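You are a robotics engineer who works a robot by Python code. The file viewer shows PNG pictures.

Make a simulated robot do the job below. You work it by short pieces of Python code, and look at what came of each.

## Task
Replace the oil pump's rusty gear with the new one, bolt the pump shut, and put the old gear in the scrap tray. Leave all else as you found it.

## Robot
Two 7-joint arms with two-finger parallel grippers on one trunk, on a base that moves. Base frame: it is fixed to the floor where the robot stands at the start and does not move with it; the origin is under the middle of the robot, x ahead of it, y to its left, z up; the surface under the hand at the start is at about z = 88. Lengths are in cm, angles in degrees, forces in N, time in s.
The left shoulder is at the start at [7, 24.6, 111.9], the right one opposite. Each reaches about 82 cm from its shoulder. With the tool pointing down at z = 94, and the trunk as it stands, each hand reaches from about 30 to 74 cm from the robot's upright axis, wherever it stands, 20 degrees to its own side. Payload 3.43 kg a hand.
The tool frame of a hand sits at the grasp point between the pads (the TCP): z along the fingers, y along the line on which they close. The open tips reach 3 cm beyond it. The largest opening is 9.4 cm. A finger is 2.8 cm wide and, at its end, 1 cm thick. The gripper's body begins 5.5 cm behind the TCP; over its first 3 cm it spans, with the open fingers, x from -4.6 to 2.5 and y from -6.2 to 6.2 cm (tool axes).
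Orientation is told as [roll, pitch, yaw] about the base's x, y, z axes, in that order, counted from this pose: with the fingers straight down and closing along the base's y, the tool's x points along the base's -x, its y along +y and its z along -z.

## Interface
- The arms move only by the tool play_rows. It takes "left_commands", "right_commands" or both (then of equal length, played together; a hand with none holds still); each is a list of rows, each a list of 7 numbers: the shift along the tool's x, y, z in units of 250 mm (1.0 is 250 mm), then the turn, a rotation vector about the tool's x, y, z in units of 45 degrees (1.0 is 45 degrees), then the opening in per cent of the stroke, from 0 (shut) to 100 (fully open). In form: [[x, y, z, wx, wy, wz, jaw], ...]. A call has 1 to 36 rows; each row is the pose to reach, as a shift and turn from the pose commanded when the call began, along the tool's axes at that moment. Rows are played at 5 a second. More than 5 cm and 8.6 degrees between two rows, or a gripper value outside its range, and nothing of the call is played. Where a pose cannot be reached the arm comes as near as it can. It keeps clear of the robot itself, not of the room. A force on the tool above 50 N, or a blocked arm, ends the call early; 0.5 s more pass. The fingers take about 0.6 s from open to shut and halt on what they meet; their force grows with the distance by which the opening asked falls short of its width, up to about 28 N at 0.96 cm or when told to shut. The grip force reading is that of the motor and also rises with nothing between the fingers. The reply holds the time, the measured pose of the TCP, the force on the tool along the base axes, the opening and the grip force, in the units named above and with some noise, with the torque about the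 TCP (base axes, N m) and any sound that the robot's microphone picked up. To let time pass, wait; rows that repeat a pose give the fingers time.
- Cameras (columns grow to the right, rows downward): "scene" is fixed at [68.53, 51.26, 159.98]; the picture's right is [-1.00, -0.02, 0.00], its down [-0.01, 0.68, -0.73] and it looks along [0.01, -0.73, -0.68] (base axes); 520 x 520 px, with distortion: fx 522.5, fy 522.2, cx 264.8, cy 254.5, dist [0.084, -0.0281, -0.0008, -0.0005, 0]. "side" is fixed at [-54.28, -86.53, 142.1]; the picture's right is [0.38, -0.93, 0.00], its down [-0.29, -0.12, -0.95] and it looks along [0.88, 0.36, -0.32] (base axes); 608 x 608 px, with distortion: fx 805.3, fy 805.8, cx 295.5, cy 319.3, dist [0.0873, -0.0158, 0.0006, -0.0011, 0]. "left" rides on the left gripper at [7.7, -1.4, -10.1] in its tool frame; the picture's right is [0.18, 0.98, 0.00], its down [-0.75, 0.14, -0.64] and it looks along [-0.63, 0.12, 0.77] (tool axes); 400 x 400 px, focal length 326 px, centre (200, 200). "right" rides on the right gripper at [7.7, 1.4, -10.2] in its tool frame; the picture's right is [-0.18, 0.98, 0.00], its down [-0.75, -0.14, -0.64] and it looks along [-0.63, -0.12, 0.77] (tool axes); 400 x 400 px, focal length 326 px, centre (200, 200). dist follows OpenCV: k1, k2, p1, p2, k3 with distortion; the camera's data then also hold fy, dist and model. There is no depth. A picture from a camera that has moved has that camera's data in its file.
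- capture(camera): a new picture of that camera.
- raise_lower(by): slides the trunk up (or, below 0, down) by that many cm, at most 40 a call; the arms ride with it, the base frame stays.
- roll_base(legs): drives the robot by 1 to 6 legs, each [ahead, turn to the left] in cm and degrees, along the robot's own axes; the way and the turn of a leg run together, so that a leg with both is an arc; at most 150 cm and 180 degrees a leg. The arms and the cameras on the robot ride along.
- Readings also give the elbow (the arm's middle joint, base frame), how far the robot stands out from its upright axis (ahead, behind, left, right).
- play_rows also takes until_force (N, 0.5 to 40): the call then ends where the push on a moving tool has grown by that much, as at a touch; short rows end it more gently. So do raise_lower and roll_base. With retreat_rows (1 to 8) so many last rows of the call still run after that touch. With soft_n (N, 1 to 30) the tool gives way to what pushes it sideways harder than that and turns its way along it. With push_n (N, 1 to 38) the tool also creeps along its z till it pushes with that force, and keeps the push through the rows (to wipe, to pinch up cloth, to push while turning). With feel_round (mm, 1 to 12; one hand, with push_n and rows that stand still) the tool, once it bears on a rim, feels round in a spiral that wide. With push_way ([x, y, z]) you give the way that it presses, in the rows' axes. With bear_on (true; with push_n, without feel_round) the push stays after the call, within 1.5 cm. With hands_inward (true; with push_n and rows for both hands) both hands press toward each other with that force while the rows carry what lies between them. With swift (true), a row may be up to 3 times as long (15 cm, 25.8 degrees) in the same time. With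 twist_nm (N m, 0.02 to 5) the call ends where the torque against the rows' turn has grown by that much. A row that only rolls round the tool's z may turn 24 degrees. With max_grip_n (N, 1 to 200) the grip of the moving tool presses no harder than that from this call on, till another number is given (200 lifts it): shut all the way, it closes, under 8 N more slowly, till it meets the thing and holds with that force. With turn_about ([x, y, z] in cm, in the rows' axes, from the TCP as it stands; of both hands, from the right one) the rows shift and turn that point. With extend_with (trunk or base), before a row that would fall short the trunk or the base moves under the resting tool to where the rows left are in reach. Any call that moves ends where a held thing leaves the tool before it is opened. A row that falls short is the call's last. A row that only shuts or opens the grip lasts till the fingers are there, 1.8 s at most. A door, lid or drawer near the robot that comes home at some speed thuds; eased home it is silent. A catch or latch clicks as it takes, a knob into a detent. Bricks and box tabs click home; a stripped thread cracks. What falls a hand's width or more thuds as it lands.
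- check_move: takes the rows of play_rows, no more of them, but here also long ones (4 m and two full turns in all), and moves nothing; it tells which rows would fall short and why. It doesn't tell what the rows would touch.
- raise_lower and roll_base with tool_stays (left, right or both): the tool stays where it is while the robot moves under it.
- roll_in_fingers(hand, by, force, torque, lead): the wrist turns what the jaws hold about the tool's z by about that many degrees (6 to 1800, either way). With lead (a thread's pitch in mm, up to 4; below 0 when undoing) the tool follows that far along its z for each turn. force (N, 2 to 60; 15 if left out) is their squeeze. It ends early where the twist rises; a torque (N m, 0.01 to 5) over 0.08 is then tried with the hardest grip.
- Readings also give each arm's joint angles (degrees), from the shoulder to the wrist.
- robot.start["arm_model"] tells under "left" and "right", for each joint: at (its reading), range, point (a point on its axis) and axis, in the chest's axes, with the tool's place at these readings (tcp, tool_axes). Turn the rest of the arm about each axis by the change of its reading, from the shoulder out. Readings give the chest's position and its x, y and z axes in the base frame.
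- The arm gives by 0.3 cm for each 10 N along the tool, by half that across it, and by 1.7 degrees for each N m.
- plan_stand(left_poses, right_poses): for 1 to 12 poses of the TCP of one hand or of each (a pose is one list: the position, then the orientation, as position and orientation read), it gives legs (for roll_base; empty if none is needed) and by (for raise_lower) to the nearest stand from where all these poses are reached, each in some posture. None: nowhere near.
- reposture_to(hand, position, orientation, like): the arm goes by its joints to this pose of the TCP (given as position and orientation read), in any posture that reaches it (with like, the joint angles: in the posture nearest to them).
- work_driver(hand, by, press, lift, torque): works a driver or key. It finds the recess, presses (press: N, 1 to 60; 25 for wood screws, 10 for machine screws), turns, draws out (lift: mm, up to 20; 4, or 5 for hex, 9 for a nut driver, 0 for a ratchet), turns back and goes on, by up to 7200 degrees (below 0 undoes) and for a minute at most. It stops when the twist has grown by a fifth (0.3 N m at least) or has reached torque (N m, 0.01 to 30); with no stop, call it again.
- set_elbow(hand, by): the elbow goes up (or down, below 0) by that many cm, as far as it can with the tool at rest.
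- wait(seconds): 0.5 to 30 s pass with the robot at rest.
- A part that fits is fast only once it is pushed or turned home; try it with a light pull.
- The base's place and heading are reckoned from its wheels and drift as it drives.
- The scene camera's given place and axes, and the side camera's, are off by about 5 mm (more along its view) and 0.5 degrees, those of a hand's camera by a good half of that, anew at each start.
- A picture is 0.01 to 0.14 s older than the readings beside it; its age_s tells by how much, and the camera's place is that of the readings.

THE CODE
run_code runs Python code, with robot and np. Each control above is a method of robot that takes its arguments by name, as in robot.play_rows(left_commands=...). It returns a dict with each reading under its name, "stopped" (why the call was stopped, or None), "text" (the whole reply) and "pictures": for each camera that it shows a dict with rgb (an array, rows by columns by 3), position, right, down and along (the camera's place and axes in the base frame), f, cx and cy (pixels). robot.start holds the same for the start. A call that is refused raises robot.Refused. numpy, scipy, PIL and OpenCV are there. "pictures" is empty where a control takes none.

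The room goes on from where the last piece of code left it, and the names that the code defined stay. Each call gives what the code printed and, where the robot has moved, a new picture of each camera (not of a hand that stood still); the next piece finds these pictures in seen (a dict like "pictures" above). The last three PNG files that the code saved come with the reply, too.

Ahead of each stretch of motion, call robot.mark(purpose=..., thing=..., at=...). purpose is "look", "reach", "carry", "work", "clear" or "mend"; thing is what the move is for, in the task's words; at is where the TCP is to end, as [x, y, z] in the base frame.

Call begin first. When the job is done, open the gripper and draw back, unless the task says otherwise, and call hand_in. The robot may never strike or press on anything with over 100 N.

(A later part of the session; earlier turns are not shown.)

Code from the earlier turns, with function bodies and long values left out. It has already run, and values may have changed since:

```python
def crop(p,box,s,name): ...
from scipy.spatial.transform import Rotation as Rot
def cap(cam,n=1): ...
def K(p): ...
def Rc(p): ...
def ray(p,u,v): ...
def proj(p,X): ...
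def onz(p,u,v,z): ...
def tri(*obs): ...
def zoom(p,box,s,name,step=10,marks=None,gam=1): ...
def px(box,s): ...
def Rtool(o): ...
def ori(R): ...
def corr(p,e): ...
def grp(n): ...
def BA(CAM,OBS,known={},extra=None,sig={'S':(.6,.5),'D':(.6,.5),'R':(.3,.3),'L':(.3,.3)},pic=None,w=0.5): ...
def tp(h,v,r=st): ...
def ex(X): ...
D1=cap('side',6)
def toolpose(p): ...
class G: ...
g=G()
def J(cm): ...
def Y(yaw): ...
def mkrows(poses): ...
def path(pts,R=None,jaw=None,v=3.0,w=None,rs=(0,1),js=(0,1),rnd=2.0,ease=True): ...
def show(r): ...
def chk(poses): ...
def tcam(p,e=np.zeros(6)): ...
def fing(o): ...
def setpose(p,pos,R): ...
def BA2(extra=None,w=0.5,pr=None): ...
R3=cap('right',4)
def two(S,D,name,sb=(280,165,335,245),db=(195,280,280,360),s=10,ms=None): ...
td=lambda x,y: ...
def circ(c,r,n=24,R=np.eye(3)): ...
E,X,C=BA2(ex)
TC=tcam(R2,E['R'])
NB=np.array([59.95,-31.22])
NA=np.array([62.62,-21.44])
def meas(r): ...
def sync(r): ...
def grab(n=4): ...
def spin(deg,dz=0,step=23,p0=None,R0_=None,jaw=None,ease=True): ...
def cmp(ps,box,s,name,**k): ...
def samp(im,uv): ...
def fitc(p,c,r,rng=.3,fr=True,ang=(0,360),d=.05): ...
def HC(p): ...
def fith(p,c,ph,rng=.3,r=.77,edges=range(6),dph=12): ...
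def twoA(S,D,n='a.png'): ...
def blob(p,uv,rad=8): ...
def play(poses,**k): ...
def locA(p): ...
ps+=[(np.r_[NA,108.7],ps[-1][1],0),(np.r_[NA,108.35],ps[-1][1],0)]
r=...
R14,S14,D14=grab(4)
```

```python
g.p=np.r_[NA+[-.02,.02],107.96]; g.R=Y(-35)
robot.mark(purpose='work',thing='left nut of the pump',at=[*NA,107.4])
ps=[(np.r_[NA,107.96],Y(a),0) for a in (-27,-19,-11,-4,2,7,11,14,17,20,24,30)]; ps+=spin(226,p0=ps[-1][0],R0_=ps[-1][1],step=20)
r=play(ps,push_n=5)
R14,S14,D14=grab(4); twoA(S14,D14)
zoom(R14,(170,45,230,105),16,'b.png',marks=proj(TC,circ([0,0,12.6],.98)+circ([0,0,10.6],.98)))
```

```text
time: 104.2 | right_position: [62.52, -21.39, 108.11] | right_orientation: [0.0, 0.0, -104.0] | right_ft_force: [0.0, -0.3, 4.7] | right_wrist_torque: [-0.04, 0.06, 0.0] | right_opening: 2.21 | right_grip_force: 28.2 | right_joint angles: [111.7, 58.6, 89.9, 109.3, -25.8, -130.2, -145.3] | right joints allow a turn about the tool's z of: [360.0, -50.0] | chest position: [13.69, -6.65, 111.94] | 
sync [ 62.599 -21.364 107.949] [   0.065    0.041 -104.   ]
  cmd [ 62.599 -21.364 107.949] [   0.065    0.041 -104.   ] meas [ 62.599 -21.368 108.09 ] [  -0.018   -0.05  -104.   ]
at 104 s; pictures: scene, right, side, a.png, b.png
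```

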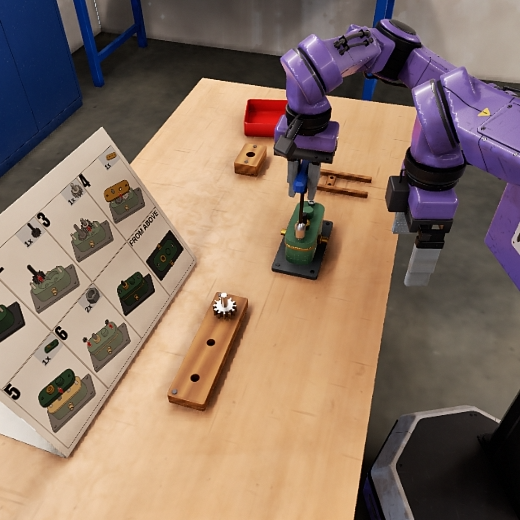

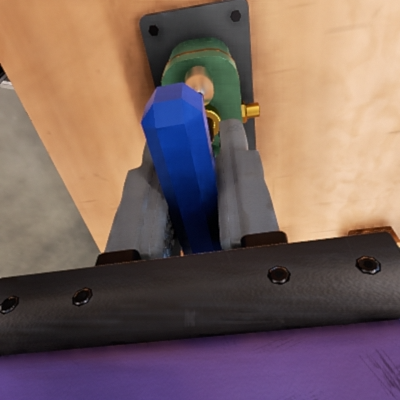

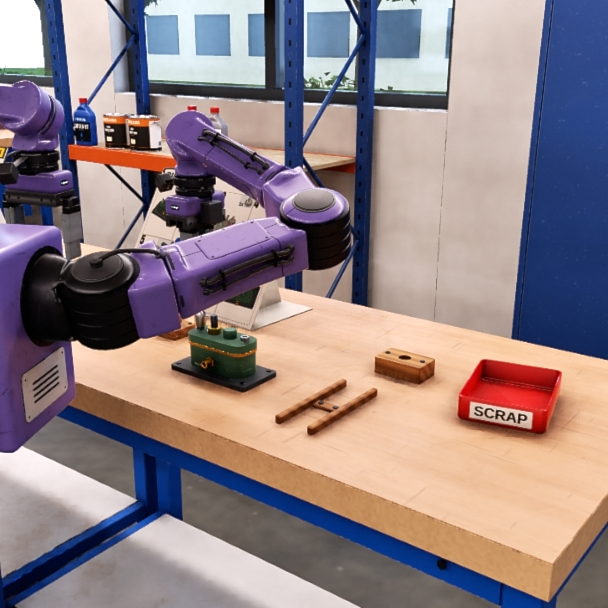

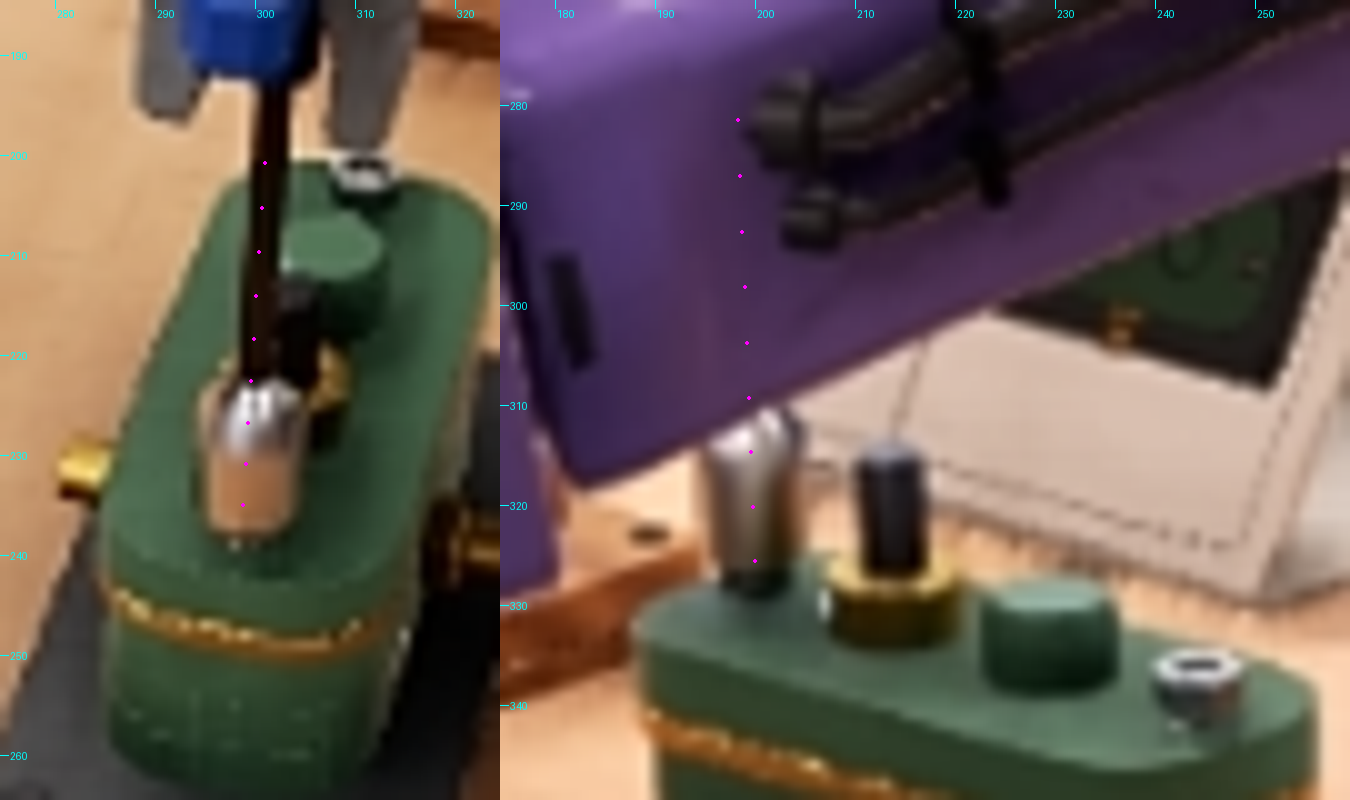

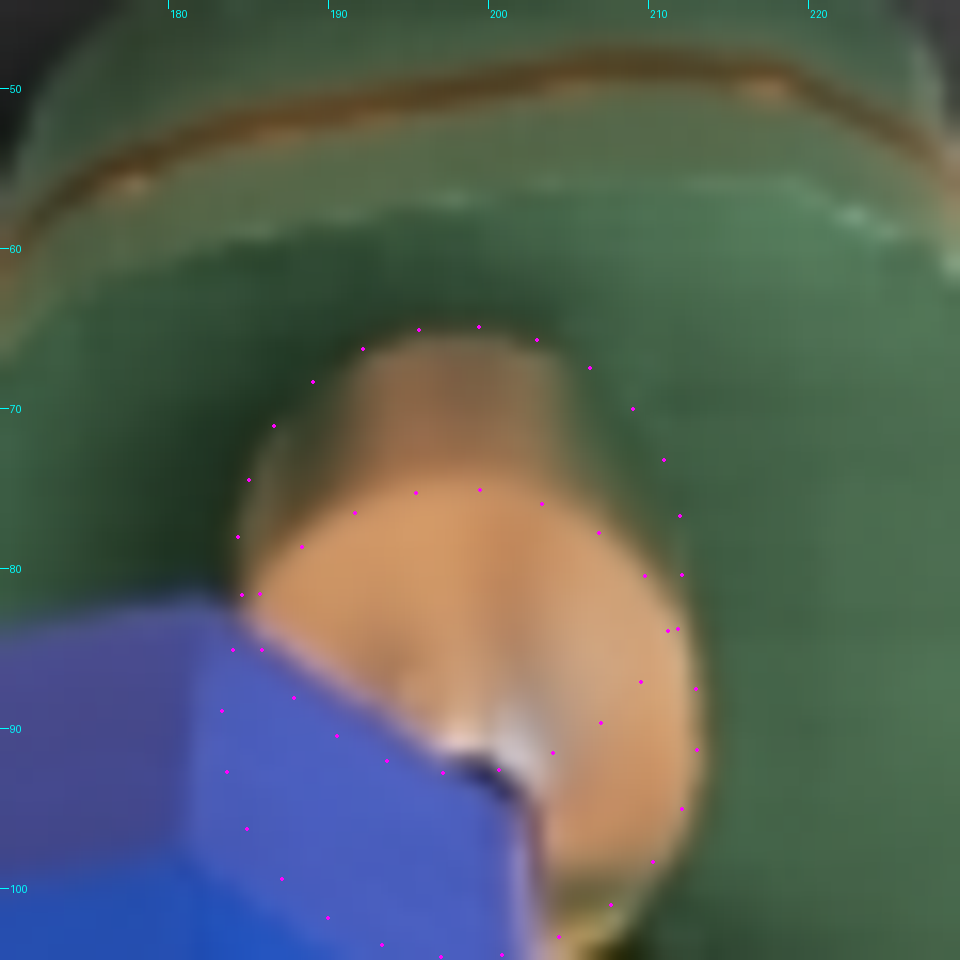

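```python
g.R=Y(256)
robot.mark(purpose='carry',thing='nut driver',at=[73.0,-55.44,101.1])
r=play(path([np.r_[NA,112],[71,-50,111],[73.0,-55.44,108],[73.0,-55.44,105]],Y(74.5),v=3,rnd=1.2,rs=(.03,.93)))
R15,S15,D15=grab(4)
h=HC(R15); print(fitc(h,X['blk2'],.42)[:2],X['blk2'], fitc(HC(R3),X['blk2'],.42)[:2],fitc(HC(R3),X['blkhole'],1.05,ang=(150,290))[:2])
zoom(R15,(130,0,260,120),9,'a.png',marks=proj(h,circ([73.0,-55.44,90.7],1.05)))
two(S15,D15,'b.png',sb=(225,105,275,180),db=(365,310,445,385),ms=[X['blkhole']+[0,0,z] for z in range(9)])
cmp([D1,D15],(188,316,258,346),10,'c.png',step=5)
```

```text
time: 106.4 | right_position: [64.7, -28.55, 111.8] | right_orientation: [0.2, -0.3, -59.1] | right_ft_force: [0.1, 0.0, -1.1] | right_wrist_torque: [0.0, 0.04, -0.01] | right_opening: 2.21 | right_grip_force: 27.6 | right_joint angles: [94.5, 62.7, 115.6, 103.2, -5.9, -164.5, -171.9] | right hand out of reach, approached as far as the arm can: row 8 (row 8: joint 6, 7 at its end (1 is at the shoulder); short by 1.1 cm and 5.0 degrees) | right joints allow a turn about the tool's z of: [360.0, 0.0] | chest position: [13.74, -6.63, 111.95] | 
  cmd [ 73.   -55.44 105.  ] [ 0.   0.  74.5] meas [ 64.619 -28.524 111.77 ] [  0.088  -0.207 -59.203]
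(array([ 72.22 , -59.038,  90.853]), np.float64(0.45836057010202175)) [ 72.11  -58.706  90.853] (array([ 72.173, -58.672,  90.853]), np.float64(0.41757287318847686)) (array([ 73.072, -55.375,  90.699]), np.float64(1.0992007405801907))
at 106 s; pictures: scene, right, side, a.png, b.png, c.png
```

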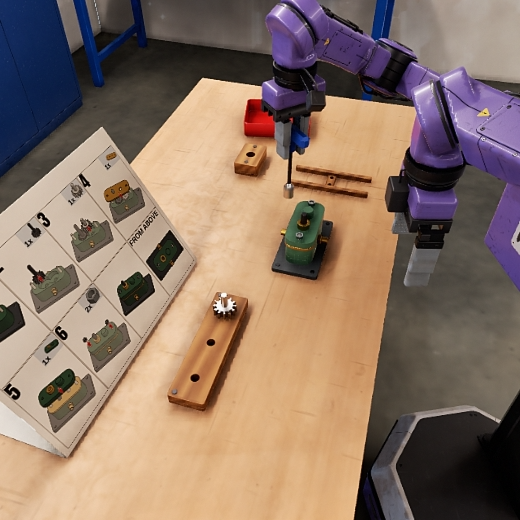

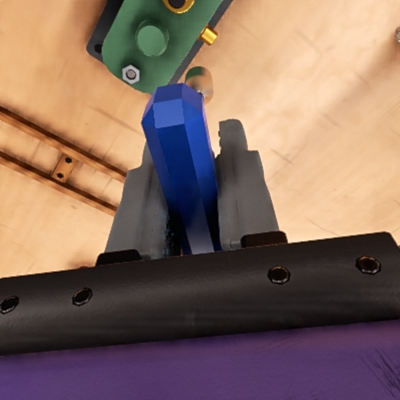

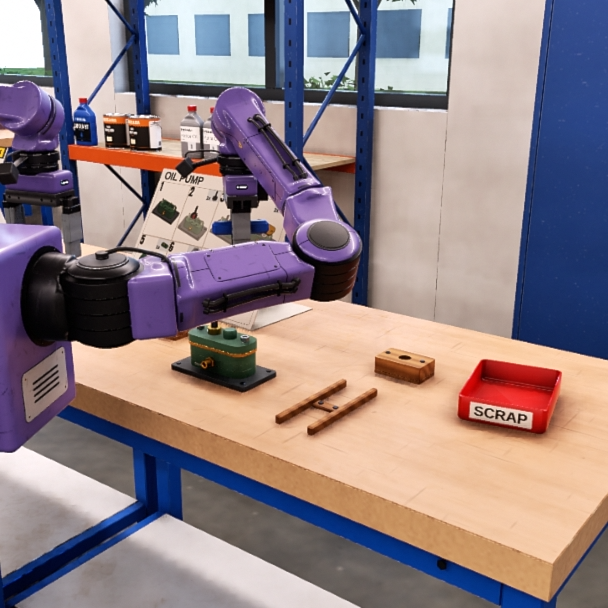

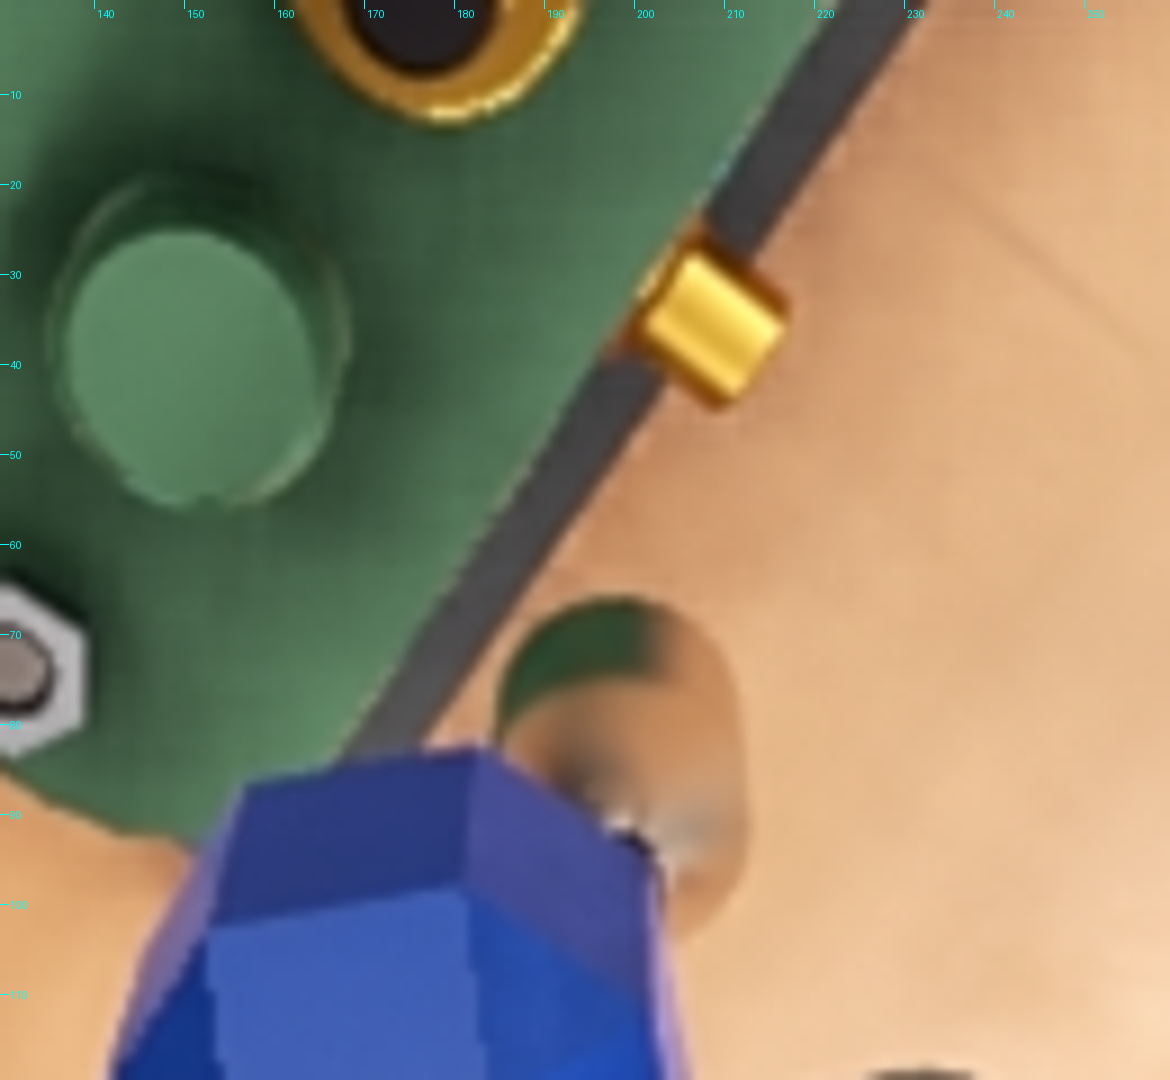

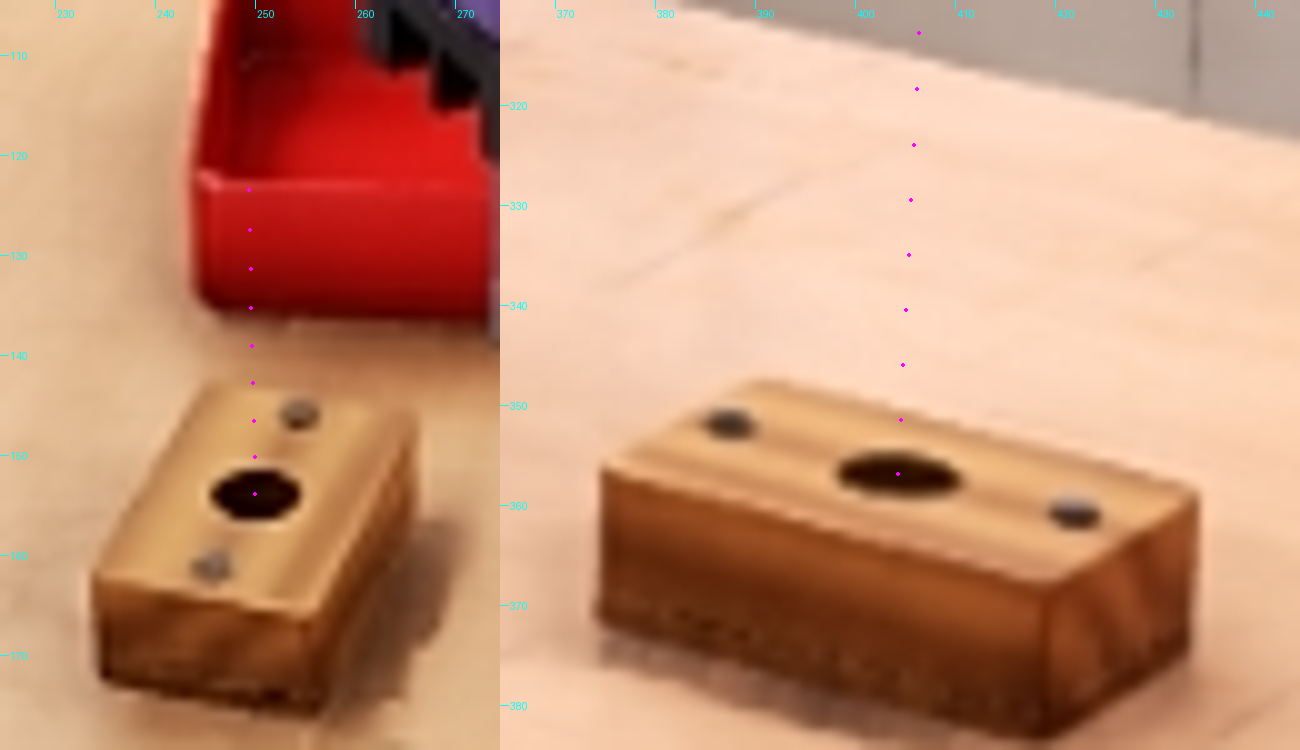

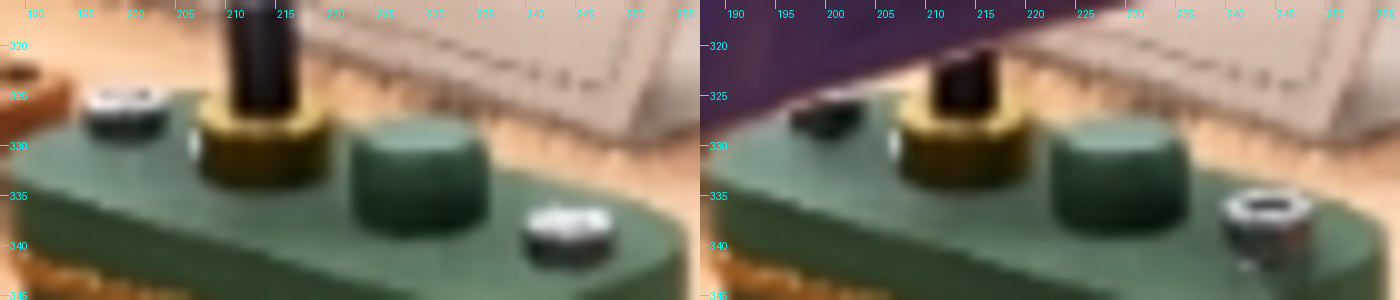

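```python
import inspect
def path(pts,R=None,jaw=None,v=3.0,w=None,rs=(0,1),js=(0,1),rnd=2.0,ease=True,long=False):
    pts=[g.p]+[np.array(p,float) for p in pts]; R=g.R if R is None else R; jaw=g.jaw if jaw is None else jaw
    Q=[pts[0]]
    for a,b,c in zip(pts,pts[1:],pts[2:]):
        l1=np.linalg.norm(b-a);l2=np.linalg.norm(c-b)
        p0=b+(a-b)*min(.5,rnd/l1);p1=b+(c-b)*min(.5,rnd/l2)
        Q+=[(1-t)**2*p0+2*t*(1-t)*b+t*t*p1 for t in np.linspace(0,1,9)]
    Q.append(pts[-1]);Q=np.array(Q);s=np.r_[0,np.cumsum(np.linalg.norm(np.diff(Q,axis=0),axis=1)+1e-9)]
    rv=Rot.from_matrix(g.R.T@R).as_rotvec(); w=w or 8.3
    if long: rv=rv*(1-2*np.pi/np.linalg.norm(rv))
    for n in range(1,37):
        t=np.arange(n+1)/n
        if ease and n>2:
            sp=np.minimum(1,np.minimum(np.arange(n)+.7,n-np.arange(n)-.5)/2.5); t=np.r_[0,np.cumsum(sp)]/sp.sum()
        tr=np.clip((t-rs[0])/(rs[1]-rs[0]),0,1); tj=np.clip((t-js[0])/(js[1]-js[0]),0,1)
        if np.diff(t).max()*s[-1]<=v and np.diff(tr).max()*np.degrees(np.linalg.norm(rv))<=w: break
    return [(np.array([np.interp(t[i]*s[-1],s,Q[:,k]) for k in range(3)]),g.R@Rot.from_rotvec(rv*tr[i]).as_matrix(),g.jaw+(jaw-g.jaw)*tj[i]) for i in range(1,n+1)]
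def go(ps,**k):
    t=robot.check_move(right_commands=mkrows(ps))['text']
    assert t.startswith('every row'),t
    r=play(ps,**k); assert 'out of reach' not in r['text']; return r
g.p,g.R=g.m
robot.mark(purpose='carry',thing='nut driver',at=[73.0,-55.44,101.1])
r=go(path([[73.0,-55.44,110],[73.0,-55.44,105.5]],Y(74.5),v=3,rnd=3,rs=(0,.95),long=True))
R15,S15,D15=grab(4)
h=HC(R15); print(fitc(h,X['blk2'],.42)[:2],X['blk2'])
zoom(R15,(130,0,260,120),9,'a.png',marks=proj(h,circ([73.0,-55.44,90.7],1.1)))
two(S15,D15,'b.png',sb=(225,105,275,180),db=(365,310,445,385),ms=[X['blkhole']+[0,0,z] for z in range(9)])
cmp([D1,D15],(188,316,258,346),10,'c.png',step=5)
```

```text
Traceback (most recent call last):
  File "code41", line 26, in <module>
    r=go(path([[73.0,-55.44,110],[73.0,-55.44,105.5]],Y(74.5),v=3,rnd=3,rs=(0,.95),long=True))
  File "code41", line 22, in go
    assert t.startswith('every row'),t
           ~~~~~~~~~~~~^^^^^^^^^^^^^
AssertionError: right hand would fall short: row 23 (row 23: joint 6, 7 at its end (1 is at the shoulder); short by 0.8 cm and 222.0 degrees; another posture of the arm reaches the last pose; with extend_with the robot looks for a place from which the rows are in reach)
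at 106 s; pictures: scene, side
```

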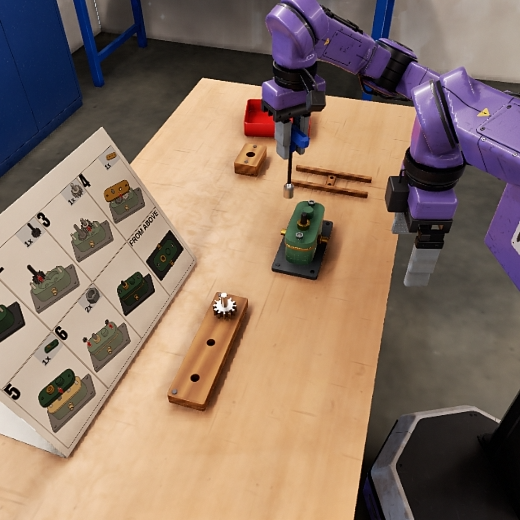

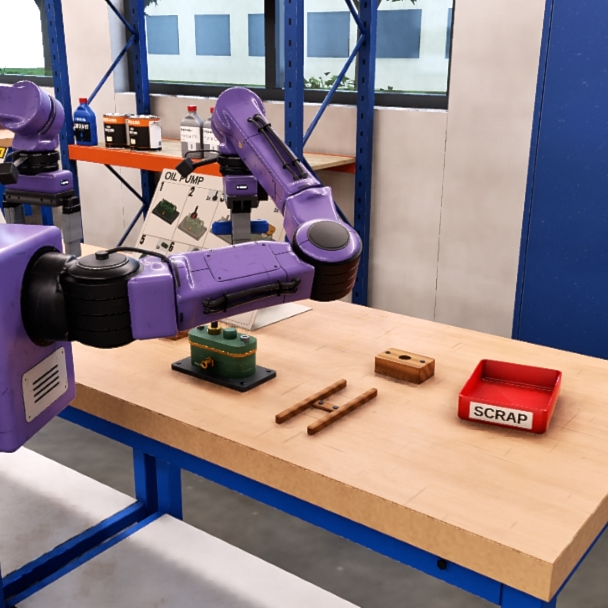

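```python
def mkrows(poses):
    out=[];prev=np.zeros(3)
    for p,R,j in poses:
        v=Rot.from_matrix(g.R.T@R).as_rotvec(); n=np.linalg.norm(v)
        if n>1e-6:
            v2=v*(1-2*np.pi/n)
            if np.linalg.norm(v2-prev)<np.linalg.norm(v-prev): v=v2
        prev=v; out.append(list(map(float,np.r_[g.R.T@(p-g.p)/25,np.degrees(v)/45,j])))
    return out
r=go(path([[73.0,-55.44,110],[73.0,-55.44,105.5]],Y(74.5),v=3,rnd=3,rs=(0,.95),long=True))
R15,S15,D15=grab(4)
h=HC(R15); print(fitc(h,X['blk2'],.42)[:2],X['blk2'])
zoom(R15,(130,0,260,120),9,'a.png',marks=proj(h,circ([73.0,-55.44,90.7],1.1)))
two(S15,D15,'b.png',sb=(225,105,275,180),db=(365,310,445,385),ms=[X['blkhole']+[0,0,z] for z in range(9)])
cmp([D1,D15],(188,316,258,346),10,'c.png',step=5)
```

```text
time: 113.2 | right_position: [73.03, -55.44, 105.26] | right_orientation: [0.0, -0.1, 74.5] | right_ft_force: [-0.5, 0.6, -1.4] | right_wrist_torque: [-0.02, 0.0, 0.02] | right_opening: 2.21 | right_grip_force: 28.3 | right_joint angles: [119.8, 72.7, 71.6, 65.4, -40.1, -129.0, -25.6] | right joints allow a turn about the tool's z of: [260.0, -150.0] | chest position: [13.81, -6.59, 111.84] | 
  cmd [ 73.   -55.44 105.5 ] [ 0.   0.  74.5] meas [ 73.159 -55.325 105.29 ] [-0.031 -0.079 74.416]
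(array([ 72.125, -58.653,  90.853]), np.float64(0.4166480741504924)) [ 72.11  -58.706  90.853]
at 113 s; pictures: scene, right, side, a.png, b.png, c.png
```

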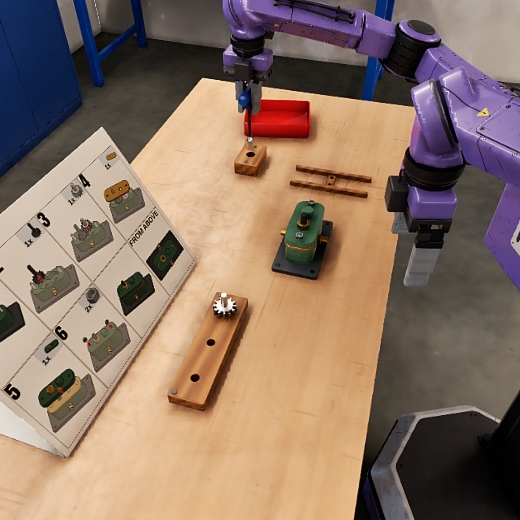

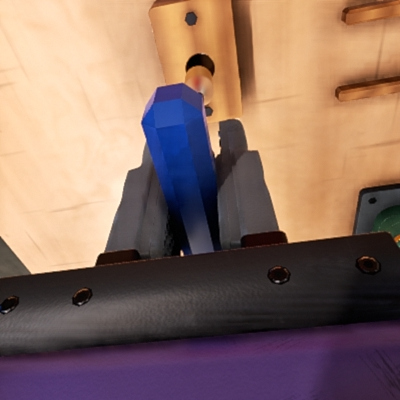

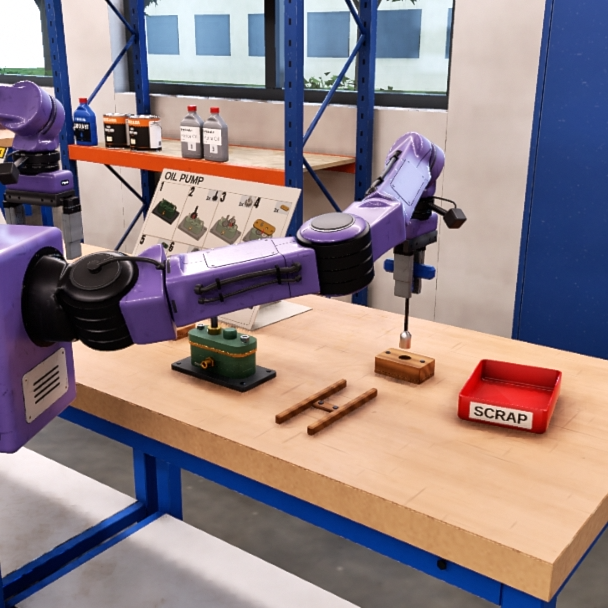

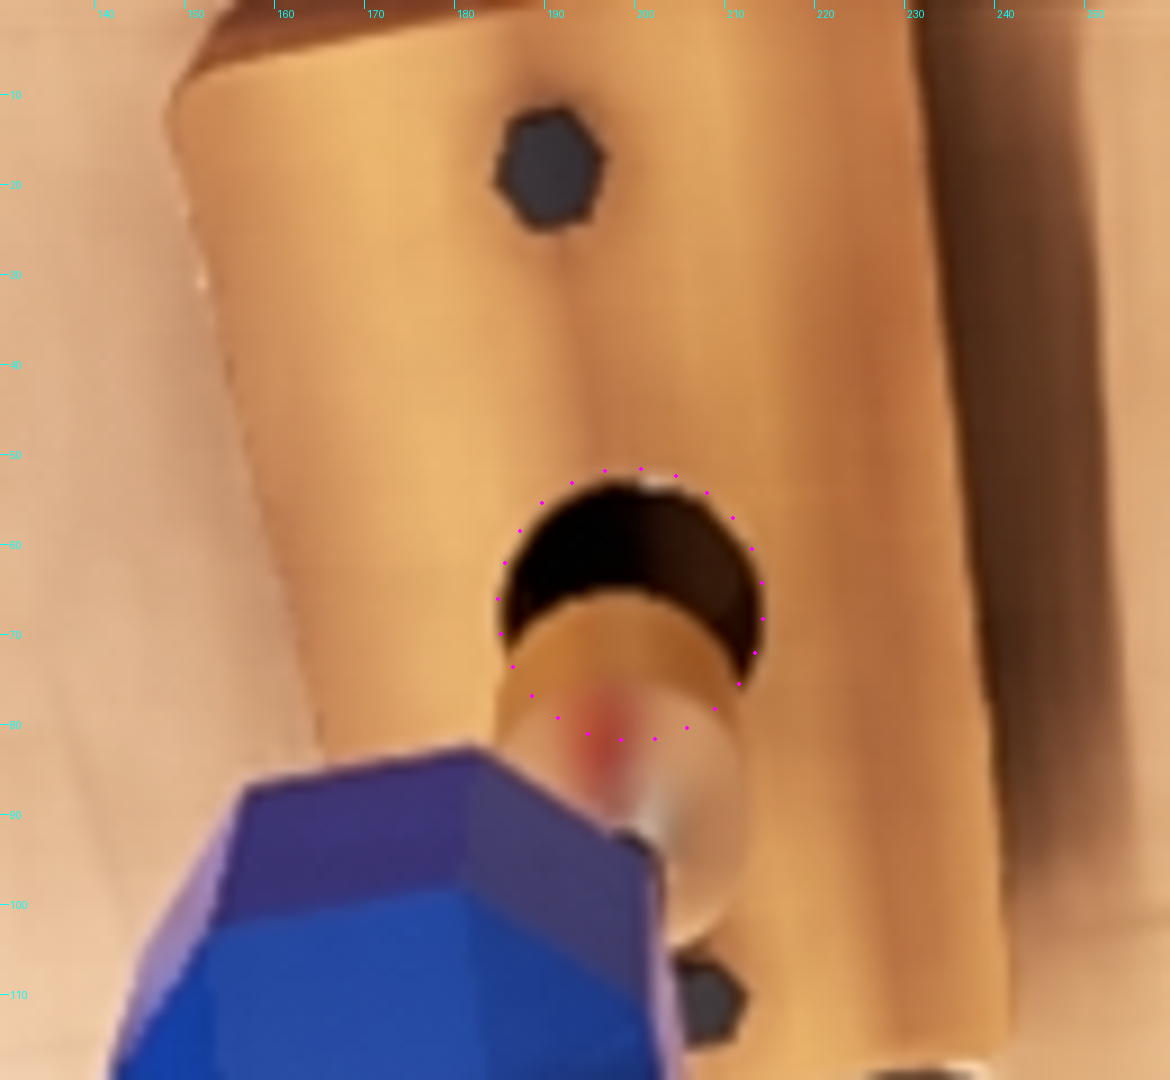

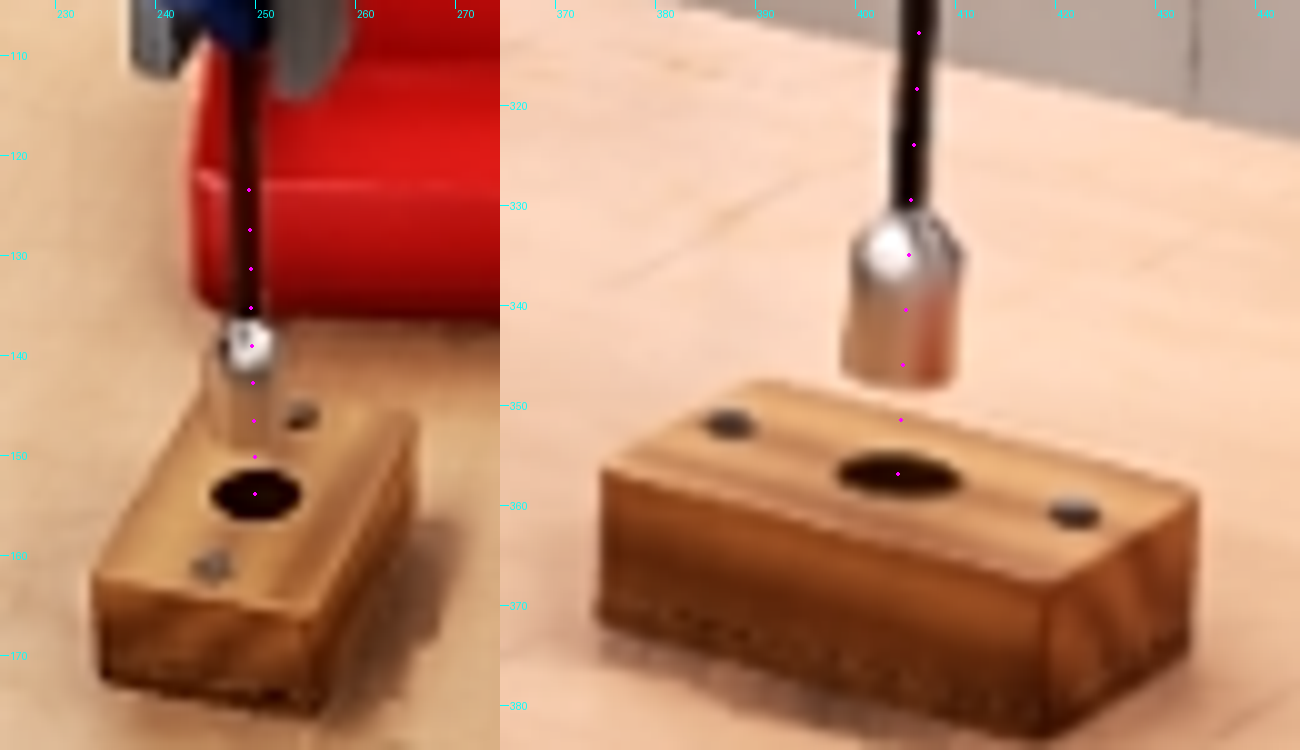

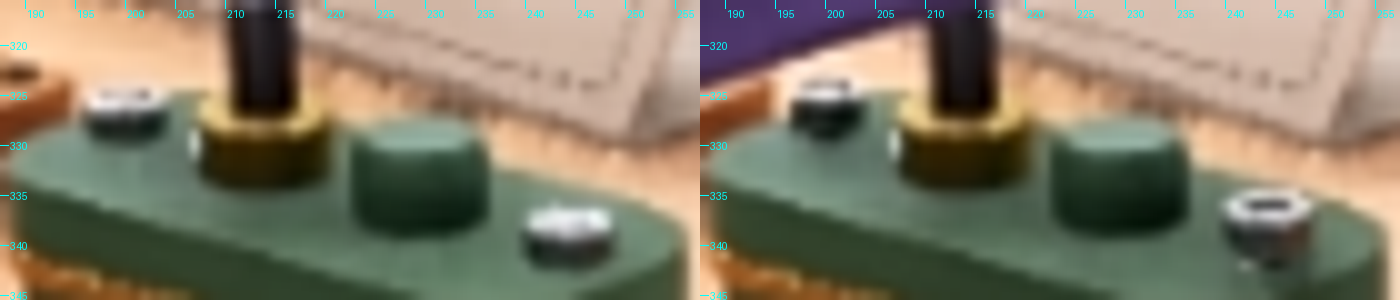

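```python
DRV=np.array([73.02,-55.42,101.06]); g.p=np.r_[DRV[:2]+[.14,.07],105.35]
robot.mark(purpose='carry',thing='nut driver',at=list(DRV))
r=go([(np.r_[DRV[:2],z],Y(74.5),0) for z in (104.6,103.8,103.2,102.6,101.8,101.2,100.85)],until_force=5)
R16,S16,D16=grab(2)
two(S16,D16,'b.png',sb=(225,105,275,180),db=(365,310,445,385),ms=[X['blkhole']+[0,0,z] for z in range(9)])
```

```text
time: 115.6 | right_position: [72.93, -55.33, 101.03] | right_orientation: [-0.2, 0.1, 74.6] | right_ft_force: [-0.3, -0.8, 2.5] | right_wrist_torque: [-0.06, 0.02, -0.02] | right_opening: 2.21 | right_grip_force: 27.7 | right_joint angles: [116.4, 75.4, 70.0, 69.0, -45.0, -120.4, -29.8] | right joints allow a turn about the tool's z of: [210.0, -140.0] | chest position: [13.8, -6.63, 111.77] | 
  cmd [ 73.02 -55.42 100.85] [ 0.   0.  74.5] meas [ 72.94  -55.387 101.011] [-0.319  0.125 74.425]
at 116 s; pictures: scene, right, side, b.png
```

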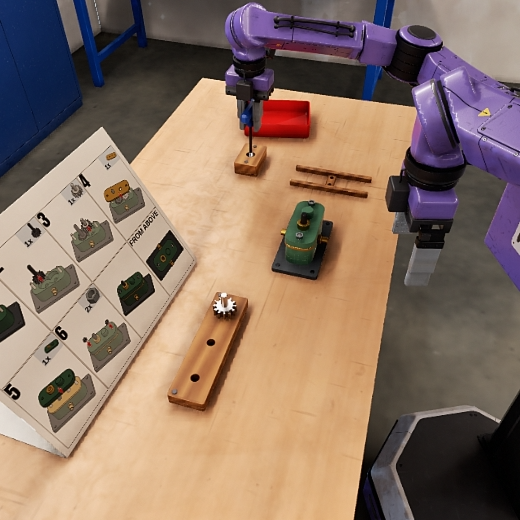

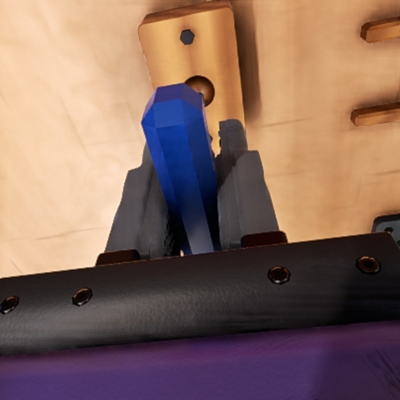

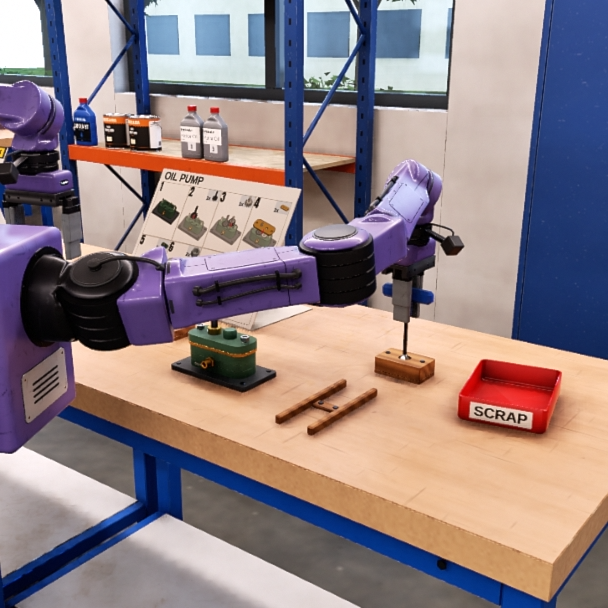

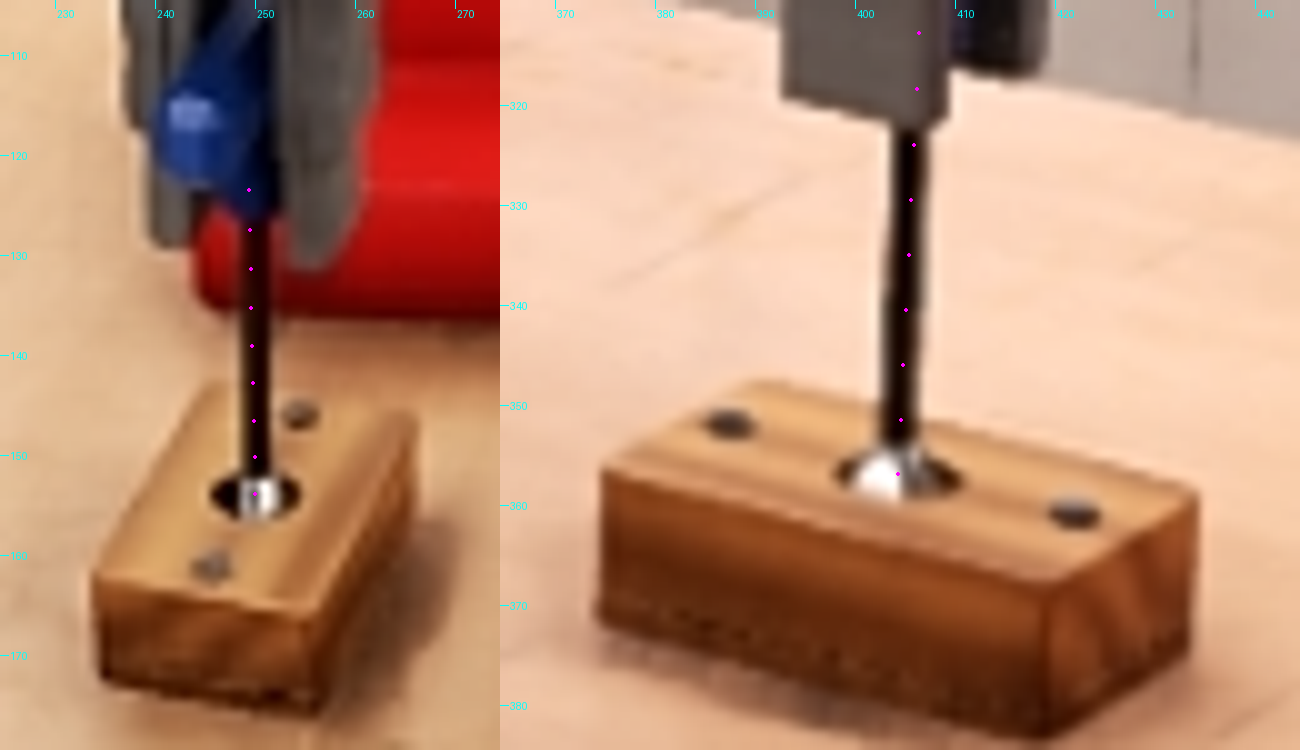

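```python
def show(r):
    for l in r['text'].split('\n'):
        if not l.startswith(('left_','trunk','stands','chest axes','robot x','right_position','right_orientation','right joints allow')): print(l.replace('right_',''),end=' | ')
    print()
print(r['right_elbow'])
robot.mark(purpose='clear',thing='nut driver',at=[73,-55.4,107.5])
r=go([(g.p+[0,0,.12],g.R,J(3.8))])
robot.mark(purpose='reach',thing='right nut of the pump',at=[*NB,98])
r=go(path([np.r_[DRV[:2],108.5],np.r_[NB+[2,-3.5],107],np.r_[NB,104],np.r_[NB,101]],Y(44.5),J(2.3),v=3,rnd=1.5,rs=(.2,.85),js=(.3,.7)))
R17,S17,D17=grab(4); h=HC(R17)
c,ph,rr,pp=fith(h,np.r_[NB,95.52],44.5); print(c,ph,rr,fitc(h,X['boss'],1.03))
zoom(R17,(120,60,320,240),6,'a.png',marks=proj(h,pp))
```

```text
[39.94, -54.31, 115.53]
time: 116.5 | ft_force: [0.4, 0.6, 0.7] | wrist_torque: [0.03, 0.0, 0.0] | opening: 3.81 | grip_force: 0.0 | joint angles: [116.4, 75.4, 70.0, 68.8, -44.7, -120.4, -29.9] | elbow: [39.94, -54.31, 115.53] | chest position: [13.74, -6.73, 111.87] | 
  cmd [ 73.02 -55.42 100.97] [ 0.   0.  74.5] meas [ 72.982 -55.382 100.985] [-0.189 -0.196 74.438]
time: 120.1 | ft_force: [-0.8, 0.1, -0.1] | wrist_torque: [0.0, 0.0, 0.01] | opening: 2.28 | grip_force: 0.1 | joint angles: [129.7, 79.6, 62.3, 122.0, -38.0, -118.4, 47.7] | elbow: [36.88, -55.7, 116.05] | chest position: [13.69, -6.61, 111.88] | 
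  cmd [ 59.95 -31.22 101.  ] [ 0.   0.  44.5] meas [ 59.892 -31.212 101.08 ] [ 0.209 -0.013 44.415]
[ 59.927 -31.233  95.52 ] 44.75529180439069 0.7800989734211508 (array([ 60.515, -28.356,  96.067]), np.float64(1.161280214248457), np.float64(3.1065662023931364))
at 120 s; pictures: scene, right, side, a.png
```

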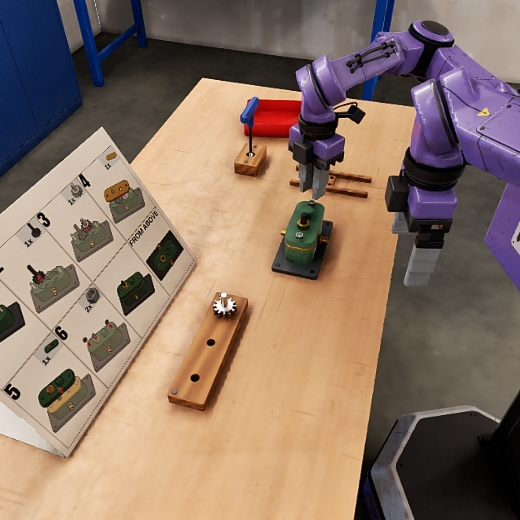

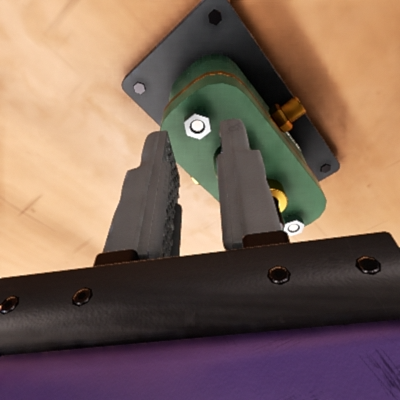

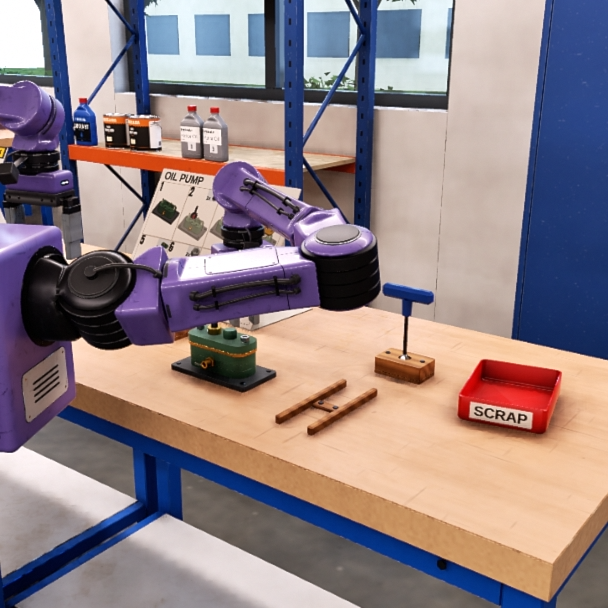

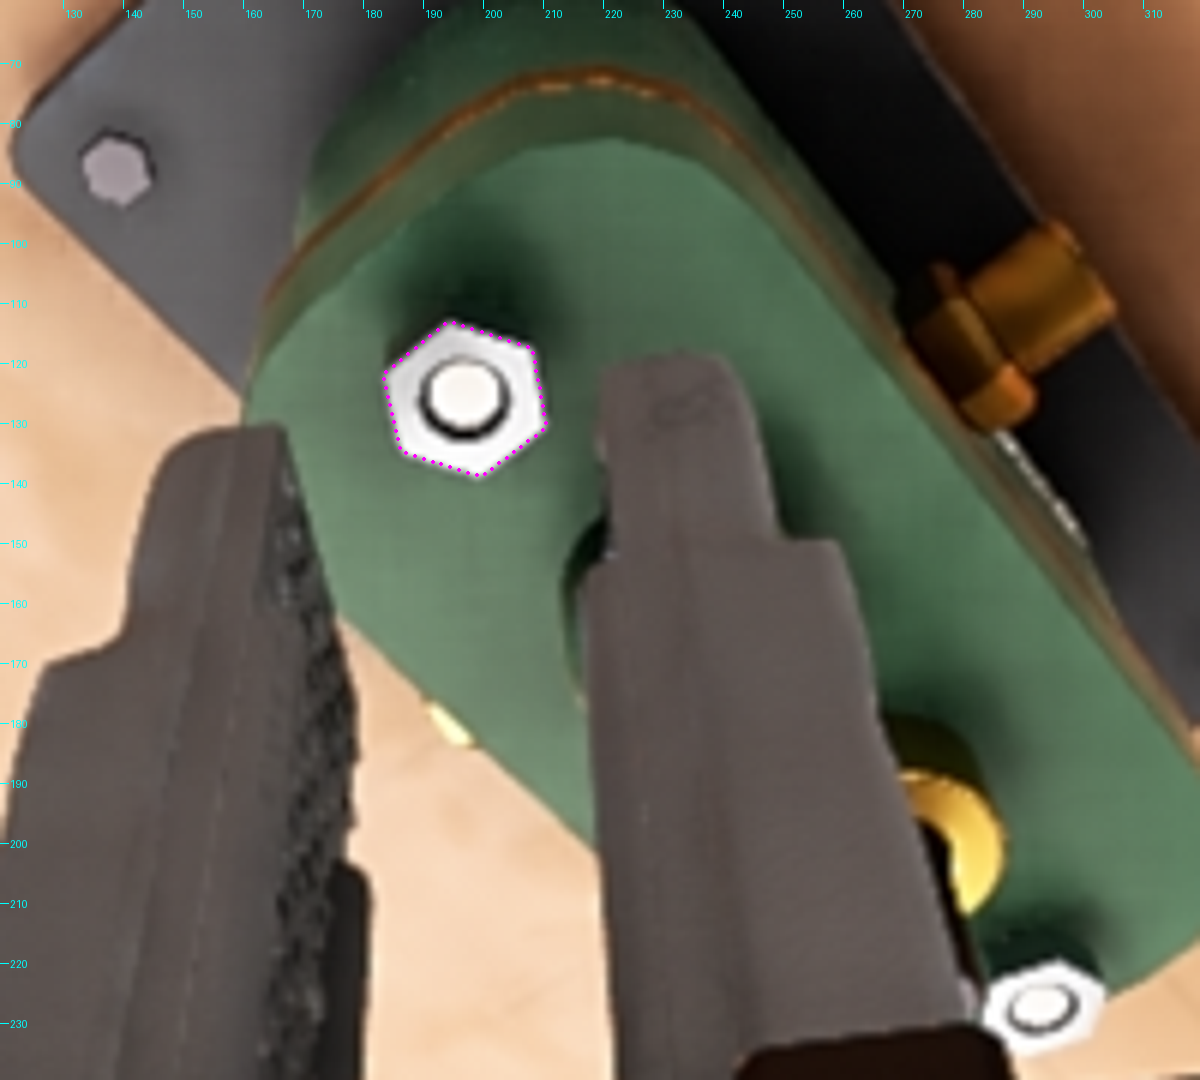

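```python
print(fith(h,np.r_[NA,95.45],45,dph=30)[:3])
g.p=np.r_[NB+[-.02,.01],101.04]
robot.mark(purpose='reach',thing='right nut of the pump',at=[*NB,98.05])
r=go(path([np.r_[NB,98.05]],Y(44.5),J(2.0),v=1.2),until_force=6)
R18,S18,D18=grab(3); h=HC(R18); print(fith(h,np.r_[NB,95.52],44.5)[:3],R18['tp'])
robot.mark(purpose='work',thing='right nut of the pump',at=[*NB,98.3])
JG=J(.7); JO=J(2.0)
def stroke(xy,z,a0,a1,dz,first=False,**k):
    ps=[]
    if not first:
        ps=[(g.p.copy(),g.R,JO)]+[(np.r_[xy,z],Y(a),JO) for a in np.linspace(ori(g.R)[2],a0,4)[1:]]
    ps+=[(np.r_[xy,z],Y(a0),JG)]+[(np.r_[xy,z+dz*t],Y(a0+(a1-a0)*t),JG) for t in (1/3,2/3,1)]
    return play(ps,**k)
r=stroke(NB,98.05,44.5,104.5,.2,first=True)
R19,S19,D19=grab(3)
cmp([R18,R19],(140,100,260,220),6,'a.png')
two(S19,D19,'b.png')
```

```text
(array([ 62.622, -21.36 ,  95.45 ]), np.float64(28.802598389862165), np.float64(0.7664489679236888))
time: 121.8 | ft_force: [0.2, 0.2, 0.0] | wrist_torque: [0.05, 0.01, -0.01] | opening: 1.98 | grip_force: 0.0 | joint angles: [126.8, 80.5, 60.5, 123.0, -44.0, -113.2, 44.7] | elbow: [37.18, -55.97, 115.06] | chest position: [13.69, -6.61, 111.88] | 
  cmd [ 59.95 -31.22  98.05] [ 0.   0.  44.5] meas [ 60.08  -31.21   98.239] [ 0.219  0.062 44.426]
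(array([ 60.116, -31.138,  95.52 ]), np.float64(44.34881268219239), np.float64(0.7893294710848083)) [ 60.08  -31.21   98.239]
time: 123.4 | ft_force: [2.9, 4.3, -4.6] | wrist_torque: [0.09, -0.04, -0.05] | opening: 1.25 | grip_force: 15.4 | joint angles: [125.1, 81.2, 62.5, 123.6, -44.1, -113.7, -14.9] | elbow: [37.28, -55.89, 114.79] | chest position: [13.74, -6.57, 111.81] | 
  cmd [ 59.95 -31.22  98.25] [  0.    0.  104.5] meas [ 59.896 -31.199  98.165] [ -0.049  -0.317 104.532]
at 123 s; pictures: scene, right, side, a.png, b.png
```

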